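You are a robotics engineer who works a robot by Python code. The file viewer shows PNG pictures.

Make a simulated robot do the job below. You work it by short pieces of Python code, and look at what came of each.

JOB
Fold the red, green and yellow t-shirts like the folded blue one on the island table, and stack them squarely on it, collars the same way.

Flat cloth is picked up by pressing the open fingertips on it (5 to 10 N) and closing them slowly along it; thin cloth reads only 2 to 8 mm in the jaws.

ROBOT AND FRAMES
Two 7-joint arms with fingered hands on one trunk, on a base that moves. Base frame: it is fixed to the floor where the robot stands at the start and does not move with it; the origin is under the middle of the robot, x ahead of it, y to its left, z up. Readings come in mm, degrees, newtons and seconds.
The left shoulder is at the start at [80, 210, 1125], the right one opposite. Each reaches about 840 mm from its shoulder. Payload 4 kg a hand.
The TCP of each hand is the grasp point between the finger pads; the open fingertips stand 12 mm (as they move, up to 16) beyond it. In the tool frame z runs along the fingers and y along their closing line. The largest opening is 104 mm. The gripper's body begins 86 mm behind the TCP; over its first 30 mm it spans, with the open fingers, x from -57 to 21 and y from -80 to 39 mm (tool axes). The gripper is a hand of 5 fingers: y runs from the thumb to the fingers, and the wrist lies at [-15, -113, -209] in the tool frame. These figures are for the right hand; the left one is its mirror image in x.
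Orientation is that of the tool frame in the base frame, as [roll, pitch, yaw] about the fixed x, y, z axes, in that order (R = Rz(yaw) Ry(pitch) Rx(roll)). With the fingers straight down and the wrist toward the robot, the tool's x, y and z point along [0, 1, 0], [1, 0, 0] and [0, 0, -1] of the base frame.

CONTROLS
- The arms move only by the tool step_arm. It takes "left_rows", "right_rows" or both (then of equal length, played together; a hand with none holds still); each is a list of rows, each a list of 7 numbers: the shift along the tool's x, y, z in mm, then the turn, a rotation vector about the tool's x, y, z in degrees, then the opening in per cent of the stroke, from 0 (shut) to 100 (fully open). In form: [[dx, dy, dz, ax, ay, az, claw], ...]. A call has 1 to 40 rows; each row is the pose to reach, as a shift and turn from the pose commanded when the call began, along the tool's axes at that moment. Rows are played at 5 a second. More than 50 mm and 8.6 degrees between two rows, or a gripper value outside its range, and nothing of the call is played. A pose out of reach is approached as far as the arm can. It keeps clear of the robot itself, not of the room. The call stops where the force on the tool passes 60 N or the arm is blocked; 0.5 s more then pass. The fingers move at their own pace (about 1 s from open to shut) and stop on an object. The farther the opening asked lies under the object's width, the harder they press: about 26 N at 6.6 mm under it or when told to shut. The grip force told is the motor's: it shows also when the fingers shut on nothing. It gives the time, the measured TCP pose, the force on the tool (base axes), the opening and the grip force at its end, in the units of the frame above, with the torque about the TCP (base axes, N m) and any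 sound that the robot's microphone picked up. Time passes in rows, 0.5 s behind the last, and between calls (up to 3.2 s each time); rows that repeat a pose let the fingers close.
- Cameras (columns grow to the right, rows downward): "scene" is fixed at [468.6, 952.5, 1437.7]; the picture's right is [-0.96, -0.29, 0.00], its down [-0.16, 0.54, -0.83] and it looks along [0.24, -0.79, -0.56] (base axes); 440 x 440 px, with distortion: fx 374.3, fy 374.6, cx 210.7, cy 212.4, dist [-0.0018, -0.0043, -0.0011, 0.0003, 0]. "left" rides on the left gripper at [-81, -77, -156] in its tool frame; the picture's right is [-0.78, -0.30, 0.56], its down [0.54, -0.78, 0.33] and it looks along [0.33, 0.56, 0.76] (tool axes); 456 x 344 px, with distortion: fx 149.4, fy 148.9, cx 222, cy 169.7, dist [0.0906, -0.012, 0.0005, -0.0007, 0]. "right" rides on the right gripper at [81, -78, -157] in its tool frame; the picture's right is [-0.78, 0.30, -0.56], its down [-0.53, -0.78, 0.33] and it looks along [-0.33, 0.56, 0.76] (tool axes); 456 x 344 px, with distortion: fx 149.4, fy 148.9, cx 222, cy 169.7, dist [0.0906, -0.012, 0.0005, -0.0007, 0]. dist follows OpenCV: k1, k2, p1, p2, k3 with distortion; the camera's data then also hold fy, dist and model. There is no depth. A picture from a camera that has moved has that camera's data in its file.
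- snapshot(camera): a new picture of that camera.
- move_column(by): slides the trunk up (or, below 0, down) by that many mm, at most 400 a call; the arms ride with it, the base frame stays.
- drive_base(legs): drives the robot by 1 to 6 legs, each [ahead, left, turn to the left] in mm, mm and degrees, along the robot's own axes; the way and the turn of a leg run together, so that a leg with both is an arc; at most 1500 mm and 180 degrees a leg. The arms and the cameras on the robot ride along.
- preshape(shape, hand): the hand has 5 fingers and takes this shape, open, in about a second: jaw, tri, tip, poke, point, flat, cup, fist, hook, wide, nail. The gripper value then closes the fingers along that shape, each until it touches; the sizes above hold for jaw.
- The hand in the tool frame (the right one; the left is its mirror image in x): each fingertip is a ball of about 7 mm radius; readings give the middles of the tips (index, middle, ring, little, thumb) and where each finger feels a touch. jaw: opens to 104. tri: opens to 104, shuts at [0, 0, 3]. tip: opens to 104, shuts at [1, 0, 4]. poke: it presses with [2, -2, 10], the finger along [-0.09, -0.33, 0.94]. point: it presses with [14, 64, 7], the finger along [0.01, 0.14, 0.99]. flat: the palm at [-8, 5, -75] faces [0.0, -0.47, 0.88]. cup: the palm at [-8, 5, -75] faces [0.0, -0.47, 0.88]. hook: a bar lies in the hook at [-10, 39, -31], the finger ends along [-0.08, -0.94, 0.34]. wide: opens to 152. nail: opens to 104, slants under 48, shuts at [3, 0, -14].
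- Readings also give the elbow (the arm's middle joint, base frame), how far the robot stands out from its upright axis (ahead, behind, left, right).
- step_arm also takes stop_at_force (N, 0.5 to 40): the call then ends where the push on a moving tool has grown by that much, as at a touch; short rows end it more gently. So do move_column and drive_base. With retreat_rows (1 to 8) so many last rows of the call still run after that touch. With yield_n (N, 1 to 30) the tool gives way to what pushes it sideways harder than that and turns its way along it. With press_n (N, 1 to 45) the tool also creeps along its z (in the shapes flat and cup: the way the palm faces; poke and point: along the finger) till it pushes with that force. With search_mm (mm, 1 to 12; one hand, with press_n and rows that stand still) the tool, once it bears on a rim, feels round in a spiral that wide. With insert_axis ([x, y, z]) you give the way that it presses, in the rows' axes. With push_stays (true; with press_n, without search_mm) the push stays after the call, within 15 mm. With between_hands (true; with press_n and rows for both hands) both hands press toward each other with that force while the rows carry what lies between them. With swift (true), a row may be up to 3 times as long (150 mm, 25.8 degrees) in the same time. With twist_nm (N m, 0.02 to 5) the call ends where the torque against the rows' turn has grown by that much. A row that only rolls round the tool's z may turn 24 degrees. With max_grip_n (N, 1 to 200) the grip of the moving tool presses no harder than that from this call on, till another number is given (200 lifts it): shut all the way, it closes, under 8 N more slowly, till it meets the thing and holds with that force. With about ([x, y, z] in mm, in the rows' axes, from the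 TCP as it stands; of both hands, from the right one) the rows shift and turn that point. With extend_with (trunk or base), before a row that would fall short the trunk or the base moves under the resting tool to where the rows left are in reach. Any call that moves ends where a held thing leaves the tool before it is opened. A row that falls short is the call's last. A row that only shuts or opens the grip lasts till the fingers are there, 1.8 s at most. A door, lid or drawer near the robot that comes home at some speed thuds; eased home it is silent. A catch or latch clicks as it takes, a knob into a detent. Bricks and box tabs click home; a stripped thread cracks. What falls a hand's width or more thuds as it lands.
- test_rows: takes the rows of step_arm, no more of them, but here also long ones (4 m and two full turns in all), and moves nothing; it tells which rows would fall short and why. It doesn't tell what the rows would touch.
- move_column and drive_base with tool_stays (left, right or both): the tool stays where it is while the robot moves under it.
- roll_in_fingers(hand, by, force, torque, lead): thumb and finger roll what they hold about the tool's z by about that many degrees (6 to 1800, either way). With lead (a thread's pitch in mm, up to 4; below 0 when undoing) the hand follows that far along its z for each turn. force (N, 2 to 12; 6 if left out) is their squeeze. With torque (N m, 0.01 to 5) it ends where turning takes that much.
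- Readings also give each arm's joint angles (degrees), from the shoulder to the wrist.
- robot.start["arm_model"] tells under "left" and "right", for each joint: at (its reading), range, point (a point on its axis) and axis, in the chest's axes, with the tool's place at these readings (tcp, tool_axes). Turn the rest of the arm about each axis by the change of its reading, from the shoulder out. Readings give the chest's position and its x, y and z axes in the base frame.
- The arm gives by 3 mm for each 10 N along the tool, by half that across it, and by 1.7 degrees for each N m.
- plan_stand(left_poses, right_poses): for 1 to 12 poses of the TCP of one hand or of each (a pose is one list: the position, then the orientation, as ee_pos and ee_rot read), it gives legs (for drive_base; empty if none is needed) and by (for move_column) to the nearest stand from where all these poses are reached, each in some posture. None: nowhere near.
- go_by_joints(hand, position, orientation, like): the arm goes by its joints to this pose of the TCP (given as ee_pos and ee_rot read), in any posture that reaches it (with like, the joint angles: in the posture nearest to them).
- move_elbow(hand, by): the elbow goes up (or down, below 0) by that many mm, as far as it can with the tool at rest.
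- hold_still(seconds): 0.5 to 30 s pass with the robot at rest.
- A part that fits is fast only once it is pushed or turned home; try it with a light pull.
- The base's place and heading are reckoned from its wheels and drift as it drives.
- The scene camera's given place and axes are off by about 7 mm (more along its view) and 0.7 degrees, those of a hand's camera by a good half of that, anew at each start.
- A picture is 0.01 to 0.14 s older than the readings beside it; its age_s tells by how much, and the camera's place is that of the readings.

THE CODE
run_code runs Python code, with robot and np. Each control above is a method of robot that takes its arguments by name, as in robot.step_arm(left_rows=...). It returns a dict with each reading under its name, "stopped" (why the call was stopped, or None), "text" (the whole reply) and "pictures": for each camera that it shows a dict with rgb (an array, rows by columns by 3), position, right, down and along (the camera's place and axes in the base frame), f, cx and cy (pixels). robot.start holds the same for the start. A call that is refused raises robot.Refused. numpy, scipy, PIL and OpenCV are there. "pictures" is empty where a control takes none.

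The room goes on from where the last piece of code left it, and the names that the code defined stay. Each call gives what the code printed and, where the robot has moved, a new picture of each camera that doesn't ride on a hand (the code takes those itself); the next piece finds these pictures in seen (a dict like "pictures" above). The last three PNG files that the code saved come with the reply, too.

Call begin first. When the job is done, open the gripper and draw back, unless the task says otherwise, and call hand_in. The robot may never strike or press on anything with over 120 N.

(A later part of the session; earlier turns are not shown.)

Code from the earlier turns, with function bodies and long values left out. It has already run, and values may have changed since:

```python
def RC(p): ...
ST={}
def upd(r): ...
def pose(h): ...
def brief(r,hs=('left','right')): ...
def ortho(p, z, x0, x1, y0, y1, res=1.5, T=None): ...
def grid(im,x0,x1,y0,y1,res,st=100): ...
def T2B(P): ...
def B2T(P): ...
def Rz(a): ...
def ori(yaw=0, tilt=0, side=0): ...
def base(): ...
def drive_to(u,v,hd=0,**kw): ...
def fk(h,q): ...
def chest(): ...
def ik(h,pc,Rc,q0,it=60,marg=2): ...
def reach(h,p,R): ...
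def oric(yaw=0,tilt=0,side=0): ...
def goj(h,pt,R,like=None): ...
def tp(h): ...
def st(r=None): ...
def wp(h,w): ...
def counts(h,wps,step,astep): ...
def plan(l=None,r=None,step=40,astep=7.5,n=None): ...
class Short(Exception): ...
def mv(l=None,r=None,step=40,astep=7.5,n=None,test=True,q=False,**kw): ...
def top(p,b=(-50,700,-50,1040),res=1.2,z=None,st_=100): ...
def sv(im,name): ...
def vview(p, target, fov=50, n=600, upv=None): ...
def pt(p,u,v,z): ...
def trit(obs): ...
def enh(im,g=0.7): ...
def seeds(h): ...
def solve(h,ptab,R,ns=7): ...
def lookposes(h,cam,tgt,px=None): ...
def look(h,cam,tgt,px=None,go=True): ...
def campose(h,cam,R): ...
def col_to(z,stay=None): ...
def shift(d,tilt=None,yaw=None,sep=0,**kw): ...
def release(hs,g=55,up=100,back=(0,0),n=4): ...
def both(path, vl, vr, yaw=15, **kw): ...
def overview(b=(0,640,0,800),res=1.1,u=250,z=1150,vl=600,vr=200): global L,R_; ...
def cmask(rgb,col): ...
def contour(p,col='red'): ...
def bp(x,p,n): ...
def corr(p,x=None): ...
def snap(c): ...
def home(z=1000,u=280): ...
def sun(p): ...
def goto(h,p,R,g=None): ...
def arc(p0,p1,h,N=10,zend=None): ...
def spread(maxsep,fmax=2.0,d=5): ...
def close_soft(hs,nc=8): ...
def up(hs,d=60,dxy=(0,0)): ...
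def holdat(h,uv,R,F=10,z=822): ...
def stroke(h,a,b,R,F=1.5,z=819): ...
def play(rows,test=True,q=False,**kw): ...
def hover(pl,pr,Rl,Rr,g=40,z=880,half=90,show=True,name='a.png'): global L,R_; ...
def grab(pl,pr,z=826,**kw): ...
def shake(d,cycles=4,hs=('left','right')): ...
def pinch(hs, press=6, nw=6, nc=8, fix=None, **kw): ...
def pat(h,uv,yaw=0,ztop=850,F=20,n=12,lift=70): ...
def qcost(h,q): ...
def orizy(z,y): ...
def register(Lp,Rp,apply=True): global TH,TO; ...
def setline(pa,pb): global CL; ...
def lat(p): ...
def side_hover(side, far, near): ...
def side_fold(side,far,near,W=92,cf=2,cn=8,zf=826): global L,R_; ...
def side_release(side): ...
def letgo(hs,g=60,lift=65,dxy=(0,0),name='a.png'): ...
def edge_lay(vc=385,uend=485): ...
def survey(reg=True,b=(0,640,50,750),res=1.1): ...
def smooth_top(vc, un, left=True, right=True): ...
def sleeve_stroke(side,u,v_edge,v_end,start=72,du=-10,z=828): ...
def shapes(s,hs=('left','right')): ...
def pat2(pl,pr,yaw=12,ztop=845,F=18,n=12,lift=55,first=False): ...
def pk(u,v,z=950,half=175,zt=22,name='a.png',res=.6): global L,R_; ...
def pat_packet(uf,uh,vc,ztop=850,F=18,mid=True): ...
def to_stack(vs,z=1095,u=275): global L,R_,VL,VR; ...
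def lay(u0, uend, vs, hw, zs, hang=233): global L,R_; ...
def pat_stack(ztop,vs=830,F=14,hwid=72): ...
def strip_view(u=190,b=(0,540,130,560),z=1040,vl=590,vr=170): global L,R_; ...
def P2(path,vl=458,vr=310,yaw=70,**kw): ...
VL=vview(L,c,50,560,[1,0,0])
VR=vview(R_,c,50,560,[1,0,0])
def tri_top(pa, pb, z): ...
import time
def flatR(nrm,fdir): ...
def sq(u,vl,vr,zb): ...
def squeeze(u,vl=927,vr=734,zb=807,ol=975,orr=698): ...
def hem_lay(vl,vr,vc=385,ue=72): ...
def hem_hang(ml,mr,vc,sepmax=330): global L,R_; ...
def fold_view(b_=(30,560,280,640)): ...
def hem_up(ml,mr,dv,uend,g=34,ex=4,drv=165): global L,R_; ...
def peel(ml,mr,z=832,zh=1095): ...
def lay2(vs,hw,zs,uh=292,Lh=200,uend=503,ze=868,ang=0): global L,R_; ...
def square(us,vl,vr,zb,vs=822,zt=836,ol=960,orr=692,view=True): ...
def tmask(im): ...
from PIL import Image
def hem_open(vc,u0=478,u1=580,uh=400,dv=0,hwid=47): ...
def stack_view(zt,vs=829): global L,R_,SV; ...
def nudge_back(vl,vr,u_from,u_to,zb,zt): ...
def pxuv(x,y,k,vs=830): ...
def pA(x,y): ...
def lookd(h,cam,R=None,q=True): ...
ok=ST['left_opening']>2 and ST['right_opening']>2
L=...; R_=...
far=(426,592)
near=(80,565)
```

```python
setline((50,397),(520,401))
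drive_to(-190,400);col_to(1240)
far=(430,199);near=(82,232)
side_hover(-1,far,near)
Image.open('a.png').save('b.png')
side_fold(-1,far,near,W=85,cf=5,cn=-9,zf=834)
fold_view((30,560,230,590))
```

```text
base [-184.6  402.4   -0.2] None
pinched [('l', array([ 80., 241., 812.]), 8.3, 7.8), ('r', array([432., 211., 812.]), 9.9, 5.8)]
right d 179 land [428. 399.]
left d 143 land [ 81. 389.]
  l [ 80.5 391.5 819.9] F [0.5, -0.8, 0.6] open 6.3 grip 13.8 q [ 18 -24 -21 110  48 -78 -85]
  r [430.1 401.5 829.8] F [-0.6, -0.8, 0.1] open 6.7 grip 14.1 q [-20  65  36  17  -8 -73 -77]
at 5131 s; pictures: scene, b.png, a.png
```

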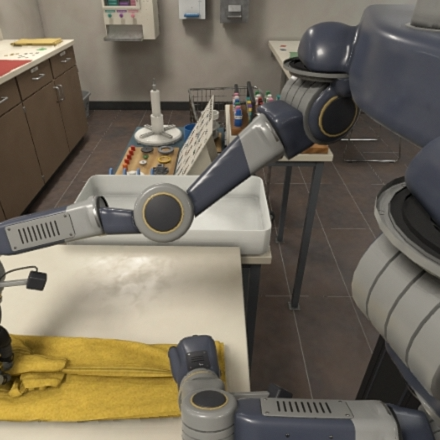

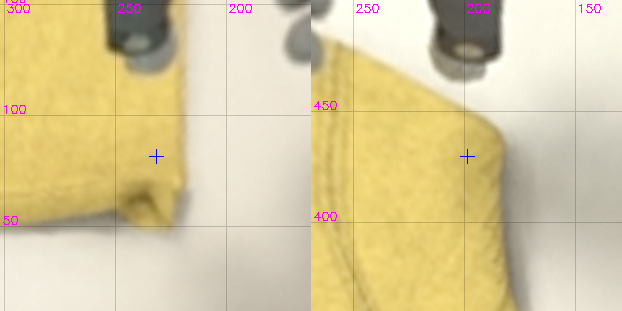

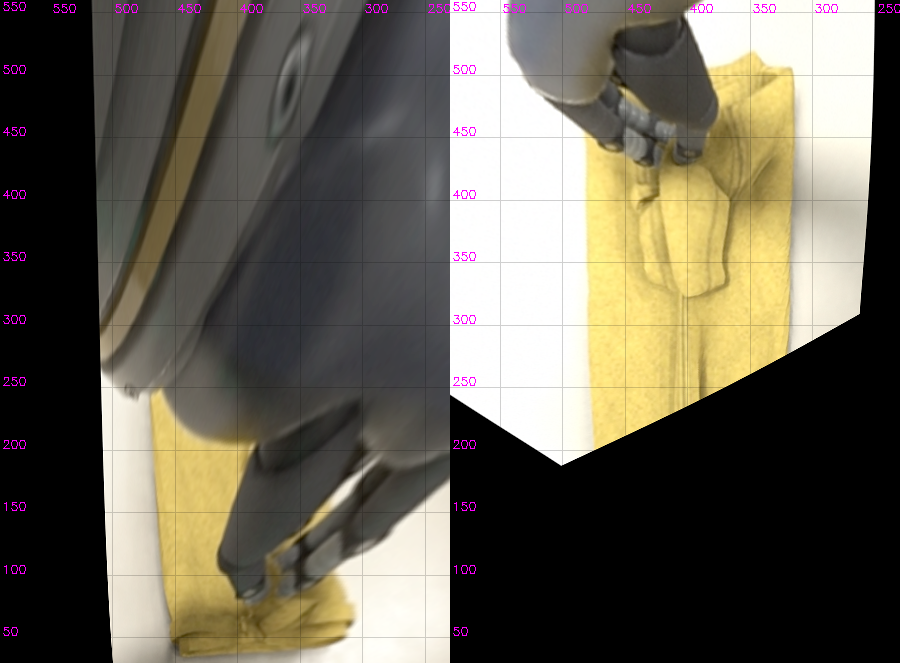

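```python
mv(l=[([80,370,865],None),([80,320,880],None),([80,300,868],None),([80,340,880],None),([80,370,850],None),([80,380,826],None)],
   r=[([430,385,885],None),([430,320,905],None),([430,285,893],None),([430,335,900],None),([430,375,865],None),([430,388,835],None)],step=12,q=True)
letgo(['left','right'],g=42,lift=110,dxy={'left':(0,0),'right':(0,6)},name='b.png')
home();shapes('flat')
mv(l=[([400,460,900],ori(-12,30))],r=[([400,340,900],ori(12,30))],q=True)
pat2([480,460],[480,340],ztop=855)
pat2([395,452],[395,348],ztop=855)
up(['left','right'],120);shapes('jaw');drive_to(-330,400)
strip_view(u=130,b=(0,560,250,570),z=1030,vl=590,vr=210)
```

```text
pat [(-2, 26.7), (-2, 23.7)] pat [(-2, 33.7), (-1, 15.9)] base [-328.1  398.9   -0.2] None
at 5179 s; pictures: scene, b.png, a.png
```

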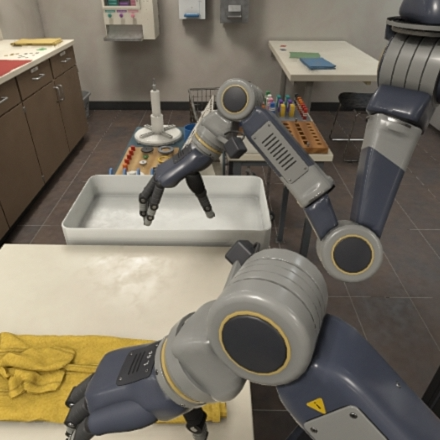

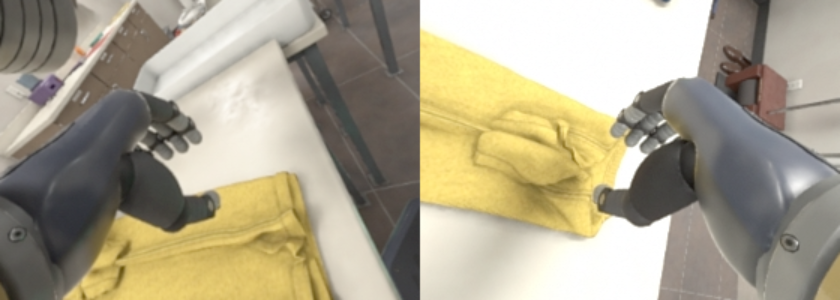

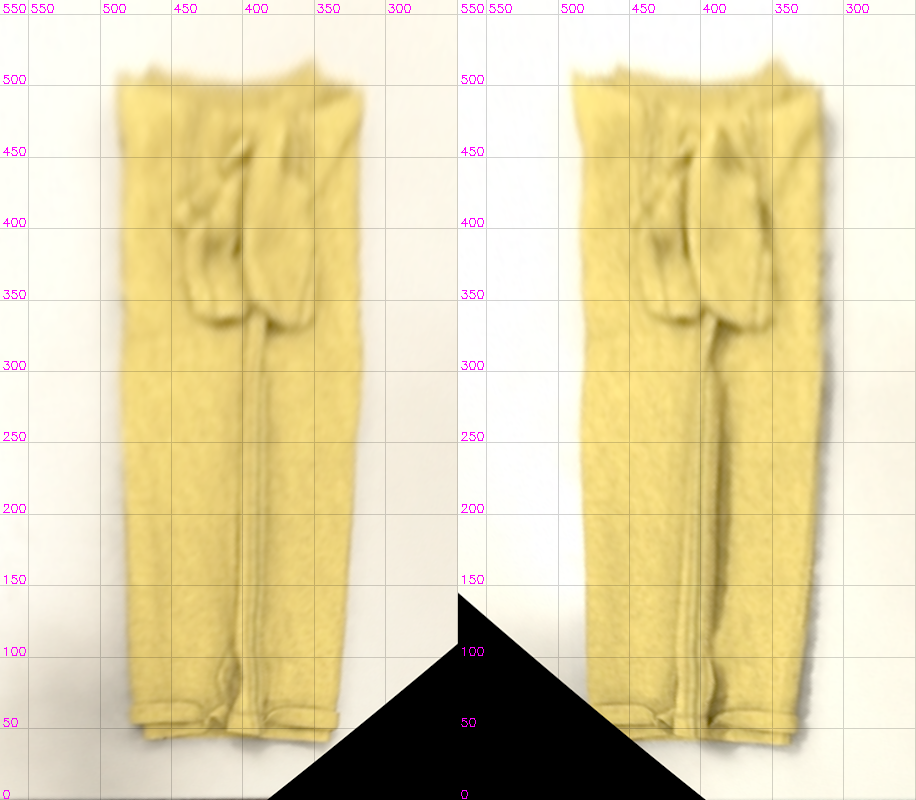

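```python
drive_to(-300,403);col_to(1260)
hem_up((61,460),(59,351),401,504)
Image.open('a.png').save('c.png')
if ST['left_opening']>2 and ST['right_opening']>2:
    vl,vr=tp('left')[1]+2,tp('right')[1]-2
    mv(l=[([501,vl,842],ori(-20,-14)),([502,vl,830],None)],r=[([501,vr,842],ori(20,-14)),([502,vr,830],None)],step=8,q=True)
    letgo(['left','right'],g=50,lift=100,dxy=(18,0),name='b.png')
    pk(425,400)
```

```text
base [-305.   403.6   -0.1] None
pinched [('l', array([ 67., 457., 813.]), 9.6, 7.6), ('r', array([ 65., 353., 812.]), 14.1, 7.1)]
  l [487.5 457.5 863.1] F [0.3, -0.6, 0.3] open 4.9 grip 14.5 q [  9  58 -63  49  43 -63  15]
  r [486.4 344.8 861.8] F [-0.9, -0.1, -0.1] open 9.4 grip 14.2 q [-32  52  46  50 -25 -69 -23]
at 5212 s; pictures: scene, c.png, b.png, a.png
```

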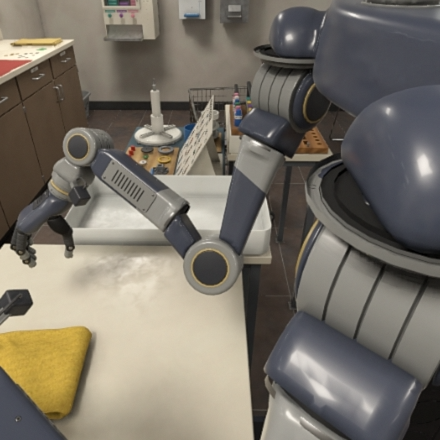

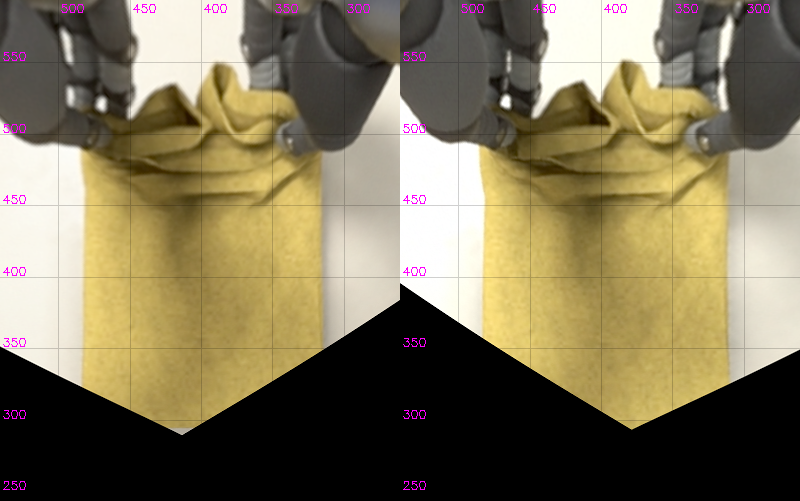

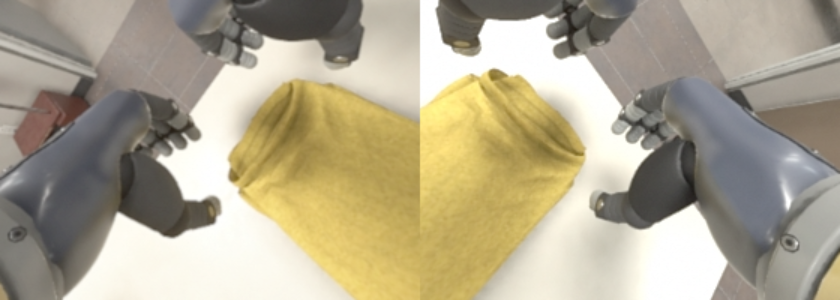

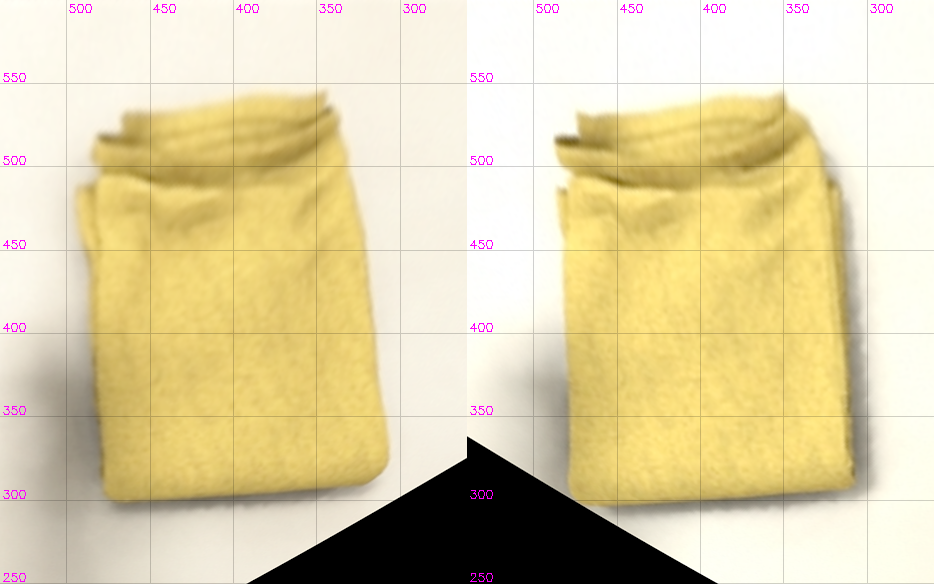

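```python
hem_open(405,u0=462,u1=580,uh=390,dv=5)
```

```text
base [-111.2  406.2    0.2] None
at 5257 s; pictures: scene, a.png
```

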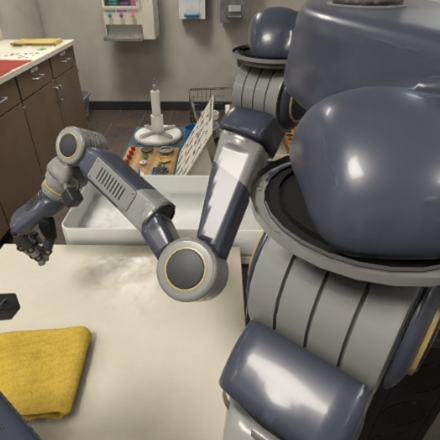

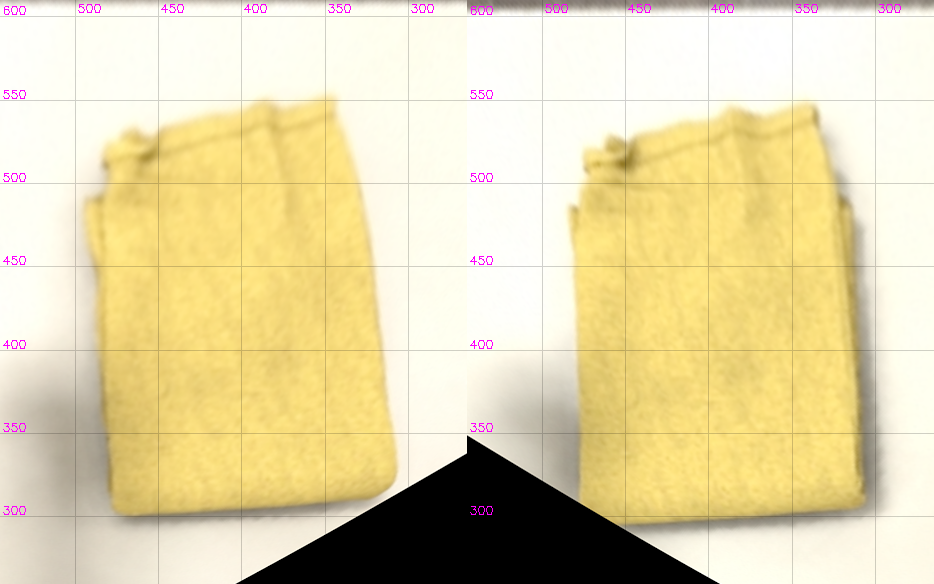

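```python
drive_to(-170,405)
hover((309,454),(316,333),ori(-12,0),ori(18,0),g=40,z=900,half=70,name='b.png')
peel((309,454),(316,333))
col_to(1315)
hw=to_stack(832,z=1150,u=345);print(hw)
```

```text
base [-168.6  408.4   -0.2] None
pinched [('l', array([309., 454., 817.]), 14.7, 8.9), ('r', array([315., 334., 819.]), 13.5, 8.9)]
  l [ 423.6  459.8 1091.4] F [0.5, -0.6, -0.3] open 12.7 grip 14.1 q [ 19  64 -54  90  33 -85  32]
  r [ 422.7  339.6 1090.2] F [0.3, -0.5, -0.2] open 10.0 grip 13.3 q [-53  68  60  92 -37 -83 -37]
base [-89.5 594.9  12.3] None
  l [ 346.1  890.3 1148.8] F [0.6, -0.5, 0.2] open 12.7 grip 14.1 q [ 48  55 -47 111  55 -96   5]
  r [ 343.9  771.4 1150.2] F [0.4, 0.6, -0.5] open 9.9 grip 14.2 q [-83  64  53  96 -63 -86   2]
60.172450340159685
at 5288 s; pictures: scene, b.png, a.png
```

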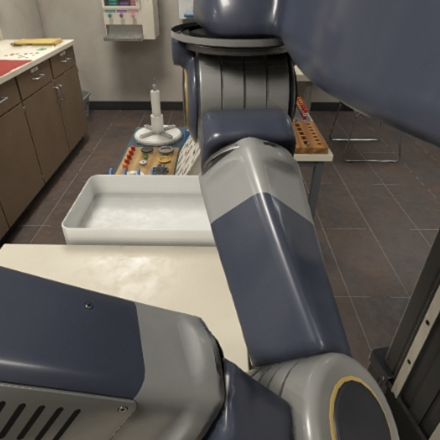

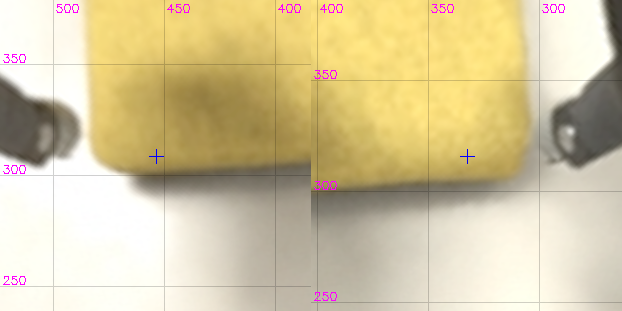

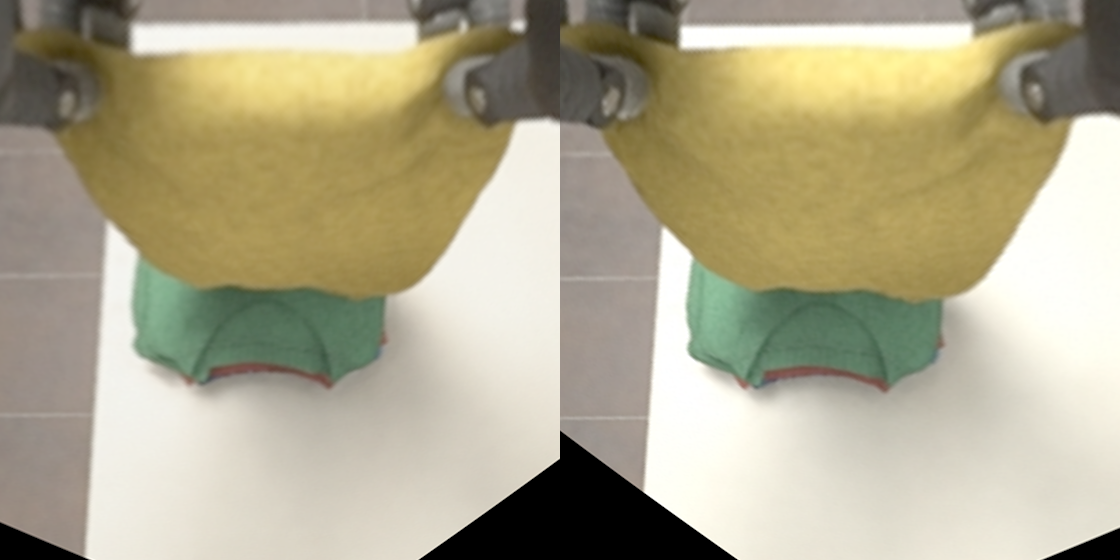

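```python
for z in (925,945):
    print(z,pt(VL,357,301,z).round(),pt(VL,205,290,z).round(),pt(VR,356,303,z).round(),pt(VR,203,291,z).round())
print('red tips',pt(VL,331,388,820).round(),pt(VL,189,387,820).round(),pt(VR,326,392,820).round(),pt(VR,183,390,820).round())
print('corners',pt(VL,380,357,815).round(),pt(VL,135,346,845).round(),pt(VR,377,360,815).round(),pt(VR,128,349,845).round())
print('far table edge',pt(VL,200,25,799).round(),pt(VL,400,24,799).round(),'left edge',pt(VL,106,225,799).round(),pt(VL,86,555,799).round())
```

```text
925 [327. 782. 925.] [334. 880. 925.] [325. 783. 925.] [333. 881. 925.]
945 [322. 785. 945.] [329. 878. 945.] [320. 785. 945.] [328. 879. 945.]
red tips [279. 791. 820.] [280. 904. 820.] [276. 796. 820.] [277. 909. 820.]
corners [304. 751. 815.] [309. 943. 845.] [302. 753. 815.] [307. 948. 845.]
far table edge [630. 910. 799.] [630. 715. 799.] left edge [424. 987. 799.] [152. 983. 799.]
at 5288 s; pictures: none, as the robot has not moved
```

```python
lay2(848,hw,858,uh=287,Lh=200,uend=487,ze=897,ang=-0.5)
b_=(230,560,710,990);sv(enh(np.hstack([top(L,b_,.6,z=888,st_=50),top(R_,b_,.6,z=888,st_=50)]),.9),'a.png')
```

```text
l [486.2 907.1 895.7] F [-0.1, -0.2, 0.8] open 11.9 grip 13.8 q [ 15  60 -54  36  48 -69 -16]
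  r [485.3 785.5 895. ] F [-1.1, 0.0, -0.4] open 9.6 grip 13.3 q [-37  66  58  20 -58 -63  19]
at 5301 s; pictures: scene, a.png
```

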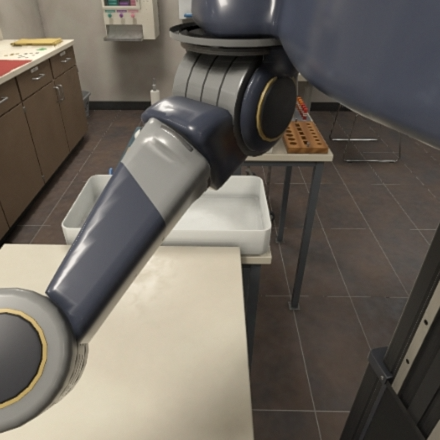

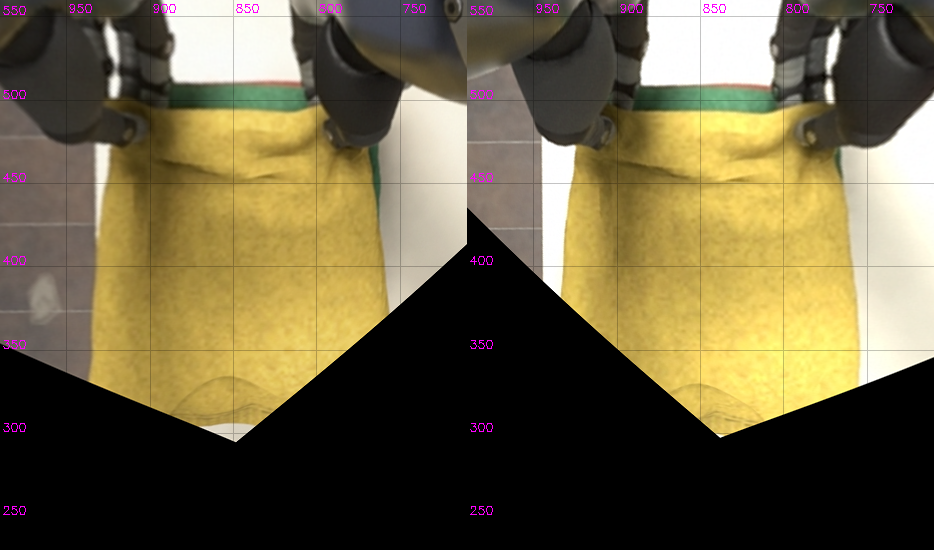

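```python
shift([8,0,0],q=True,step=4)
shift([0,0,-5],q=True,step=4)
letgo(['left','right'],g=48,lift=100,dxy=(4,0),name='b.png')
up(['left','right'],30)
mv(l=[([400,980,1060],ori(-15,0))],r=[([400,700,1060],ori(15,0))],q=True)
drive_to(-190,650,15);col_to(1345);home(z=1075)
stack_view(885,vs=846)
```

```text
base [-187.3  645.9   15.2] None
at 5325 s; pictures: scene, b.png, a.png
```

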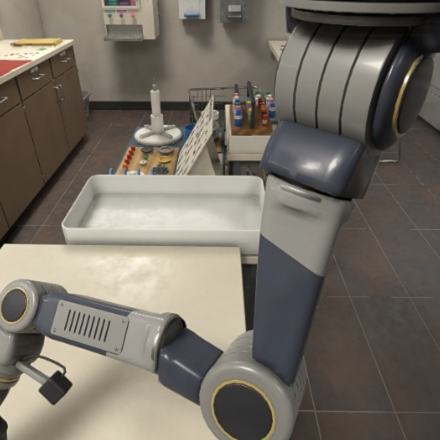

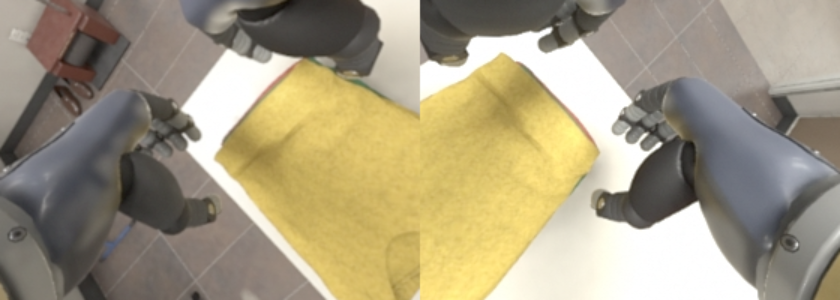

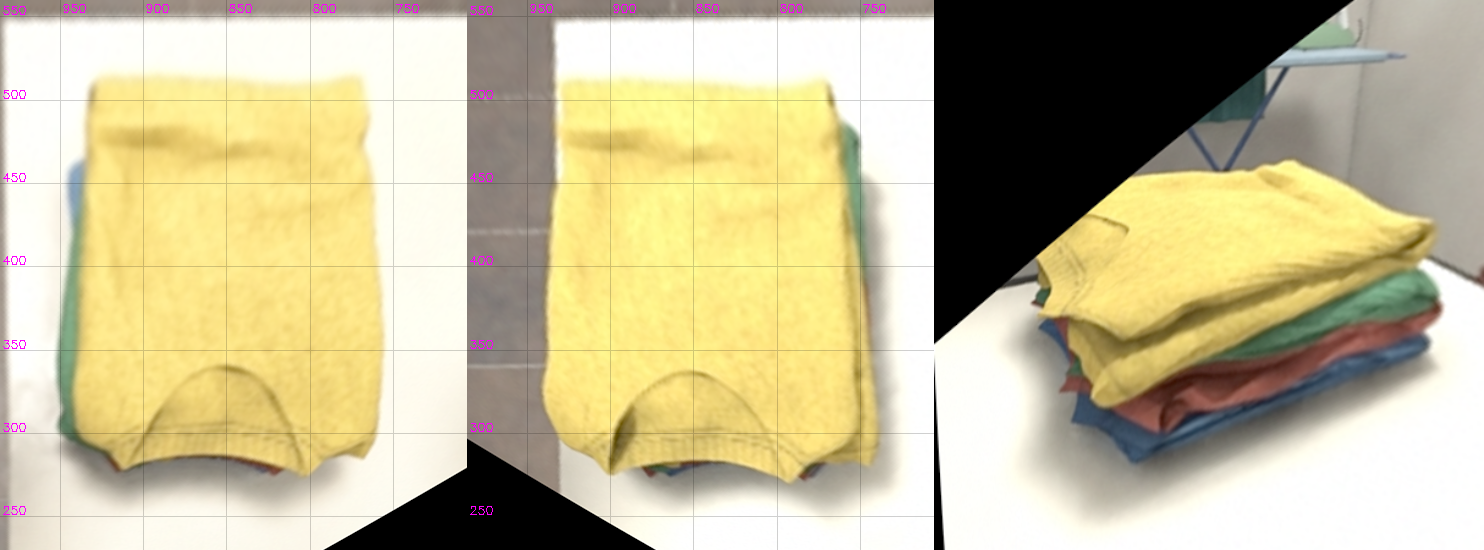

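```python
col_to(1315);home(z=1055);shapes('flat')
mv(l=[([420,905,990],ori(-12,30))],r=[([420,790,990],ori(12,30))],q=True)
pat2([478,902],[475,795],ztop=915,F=10,n=14)
pat2([390,902],[390,798],ztop=915,F=10,n=14)
up(['left','right'],120)
mv(l=[([350,980,1060],ori(-15,0))],r=[([350,700,1060],ori(15,0))],q=True)
shapes('jaw');drive_to(-230,735,12);col_to(1345);home(z=1075)
stack_view(885,vs=846)
```

```text
pat [(60, 1.9), (64, 2.1)] pat [(58, 1.8), (60, 3.0)] base [-229.9  738.6   12. ] None
at 5368 s; pictures: scene, a.png
```

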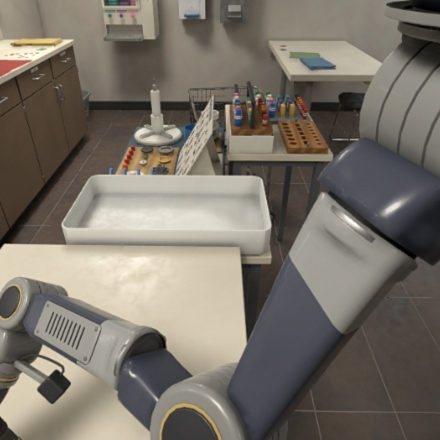

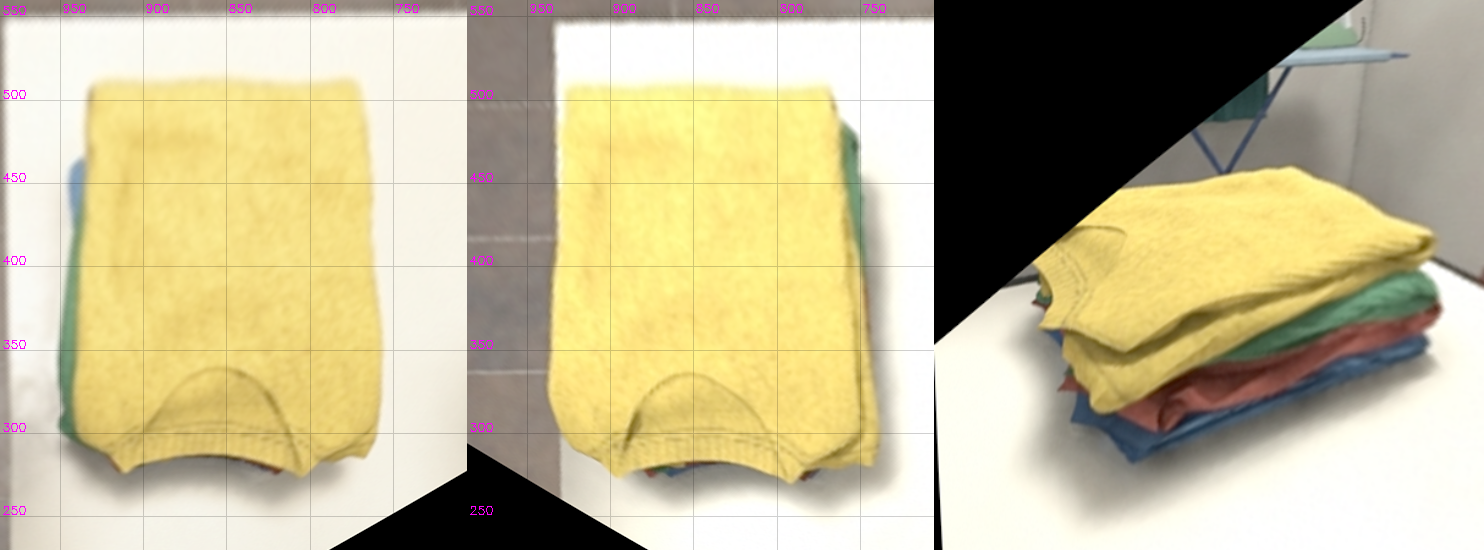

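```python
square([312],942,772,843,vs=846,zt=885,ol=980,orr=712,view=False)
col_to(1345);home(z=1075);stack_view(885,vs=846)
```

```text
at 5403 s; pictures: scene, a.png
```

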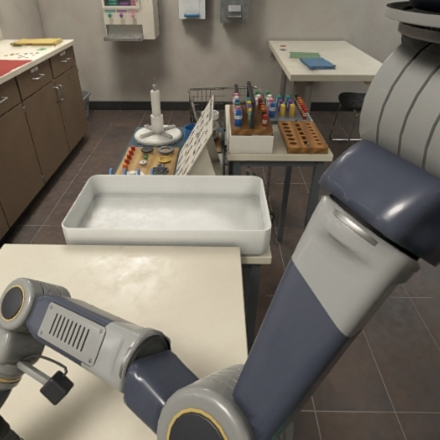

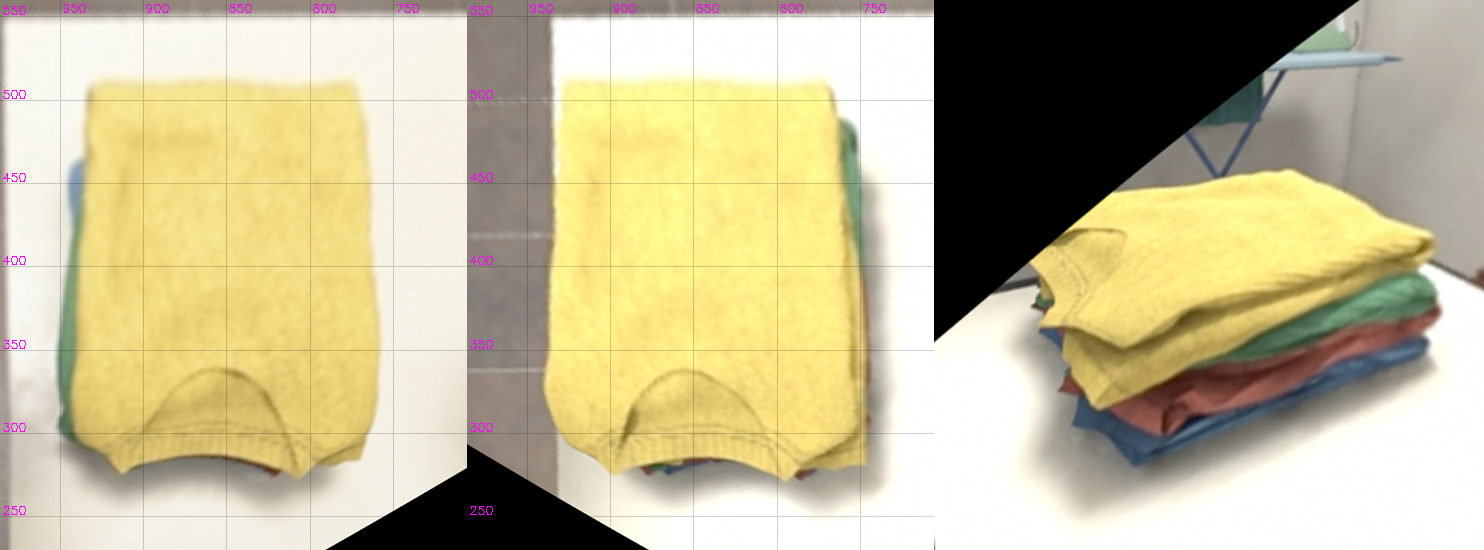

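```python
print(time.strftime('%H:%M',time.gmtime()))
def pxuv(x,y,k,vs=846): return (560-y*.6, vs+140-(x-467*k)*.6)
for nm,a,b in [('neck',(224,369),(685,370)),('tipL',(121,472),(612,473)),('tipR',(298,477),(788,480)),('farL',(92,82),(563,82)),('farR',(352,82),(826,84))]:
    print(nm,tri_top(pxuv(*a,0),pxuv(*b,1),885))
mv(r=[([230,600,1080],ori(20,0))],q=True)
drive_to(-340,735,12)
F=lookd('left',[30,846,985],ori(10,50));a=vview(F,[330,846,850],50,560)['rgb'][110:450]
G=lookd('left',[250,1130,1030],ori(-50,15));b=vview(G,[395,846,845],55,560)['rgb'][110:450]
sv(enh(np.hstack([a,b]),.8),'a.png');st()
```

```text
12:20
neck (array([336.9, 853.3, 890. ]), [0.3, 0.3])
tipL (array([278.3, 910.5, 863.1]), [0.2, 0.2])
tipR (array([274.4, 797.4, 864.1]), [0.8, 0.8])
farL (array([513.6, 930.5, 881.5]), [0.0, 0.0])
farR (array([515.3, 771.4, 878.8]), [0.5, 0.5])
base [-339.2  731.6   12.2] None
Traceback (most recent call last):
  File "code27", line 7, in lookd
    mv(**{h[0]:w},q=q);return snap(h)
    ~~^^^^^^^^^^^^^^^^
  File "code11", line 29, in mv
    return play(plan(l,r,step,astep,n),test,q,**kw)
  File "code65", line 4, in play
    res=_play0(rows,test,q,**kw)
  File "code11", line 23, in play
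    if 'fall short' in t: raise Short(t.split('fingertips at')[0])
                          ^^^^^^^^^^^^^^^^^^^^^^^^^^^^^^^^^^^^^^^^
Short: left hand would fall short: row 8, 9, 10 (row 8: joint 4 at its end (1 is at the shoulder); short by 18.0 mm and 5.0 degrees; no clear posture reaches the last pose from here; it does with the base 200.0 mm ahead and 0.0 to the left; with extend_with the robot looks for a place from which the rows are in reach)
left
at 5410 s; pictures: scene
```

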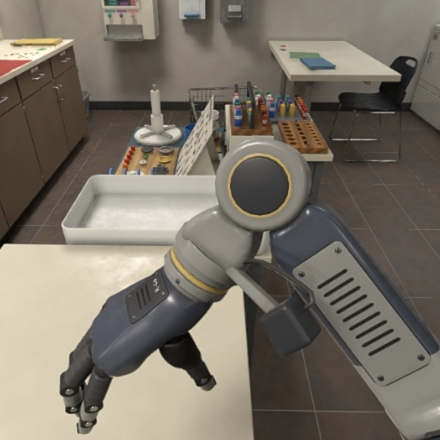

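```python
mv(l=[([150,1050,1020],ori(-20,20))],q=True)
G=lookd('left',[150,1110,1050],ori(-35,20));b=vview(G,[395,846,845],50,560)['rgb'][110:450]
sv(enh(np.hstack([a,b]),.8),'a.png');st()
```

```text
l [ 299.6 1104.9  929.2] F [-1.0, -0.8, 0.4] open 101.5 grip 0.1 q [ 17  58   0  13  62 -59 -94]
  r [ 123.   595.6 1081.5] F [-0.7, -0.3, -0.4] open 101.6 grip 0.1 q [ -46   33   70  125  -10 -105  -43]
at 5416 s; pictures: scene, a.png
```

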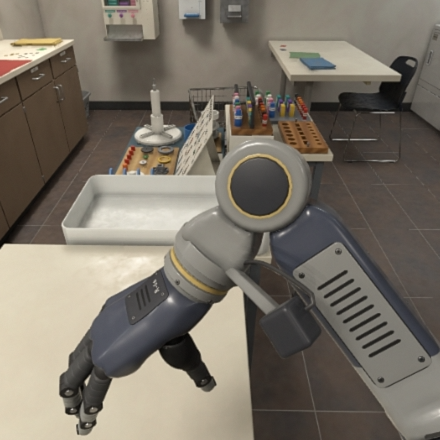

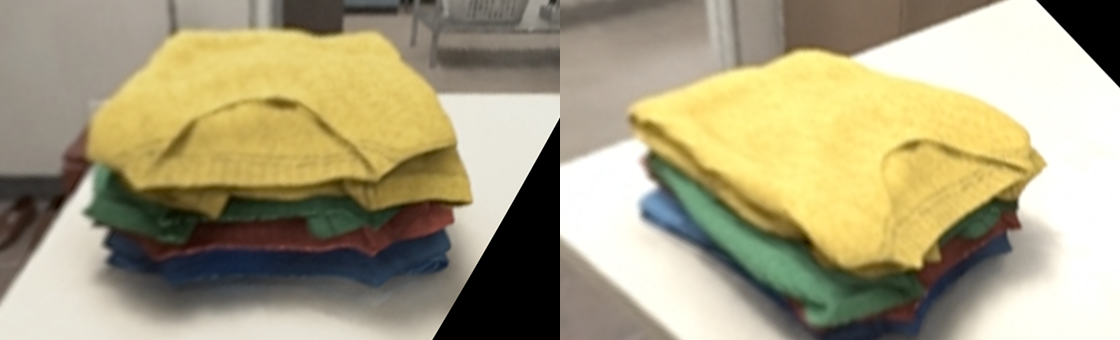

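```python
mv(l=[([250,1090,1040],ori(-25,15)),([120,1020,1080],ori(-10,10))],q=True)
drive_to(-450,720,12)
upd(robot.hold_still(seconds=5))
L=snap('left');sv(enh(vview(L,[395,846,850],40,480,[1,0,0])['rgb'],.8),'a.png');st()
```

```text
base [-448.3  719.2   12.2] None
  l [   8.8 1008.9 1082.2] F [-0.3, -0.4, 0.0] open 101.5 grip 0.1 q [ 17  21 -10 111  24 -88 -20]
  r [  12.9  584.5 1080.8] F [0.7, -0.3, 0.0] open 101.6 grip 0.1 q [ -46   34   70  125  -10 -105  -43]
at 5425 s; pictures: scene, a.png
```

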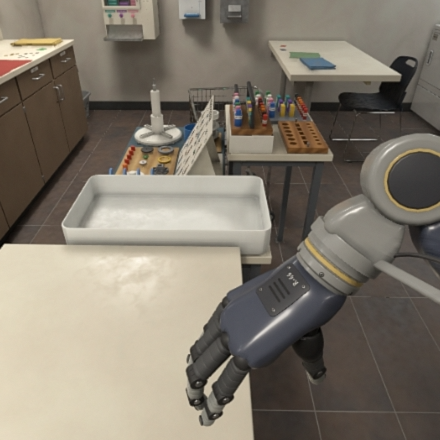

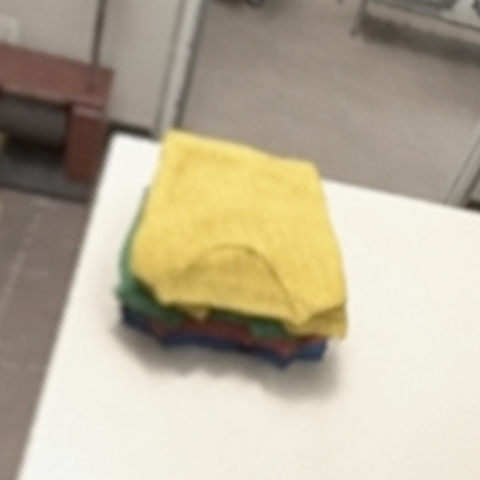

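Request:
hand_in()

```text
Handed in.
```

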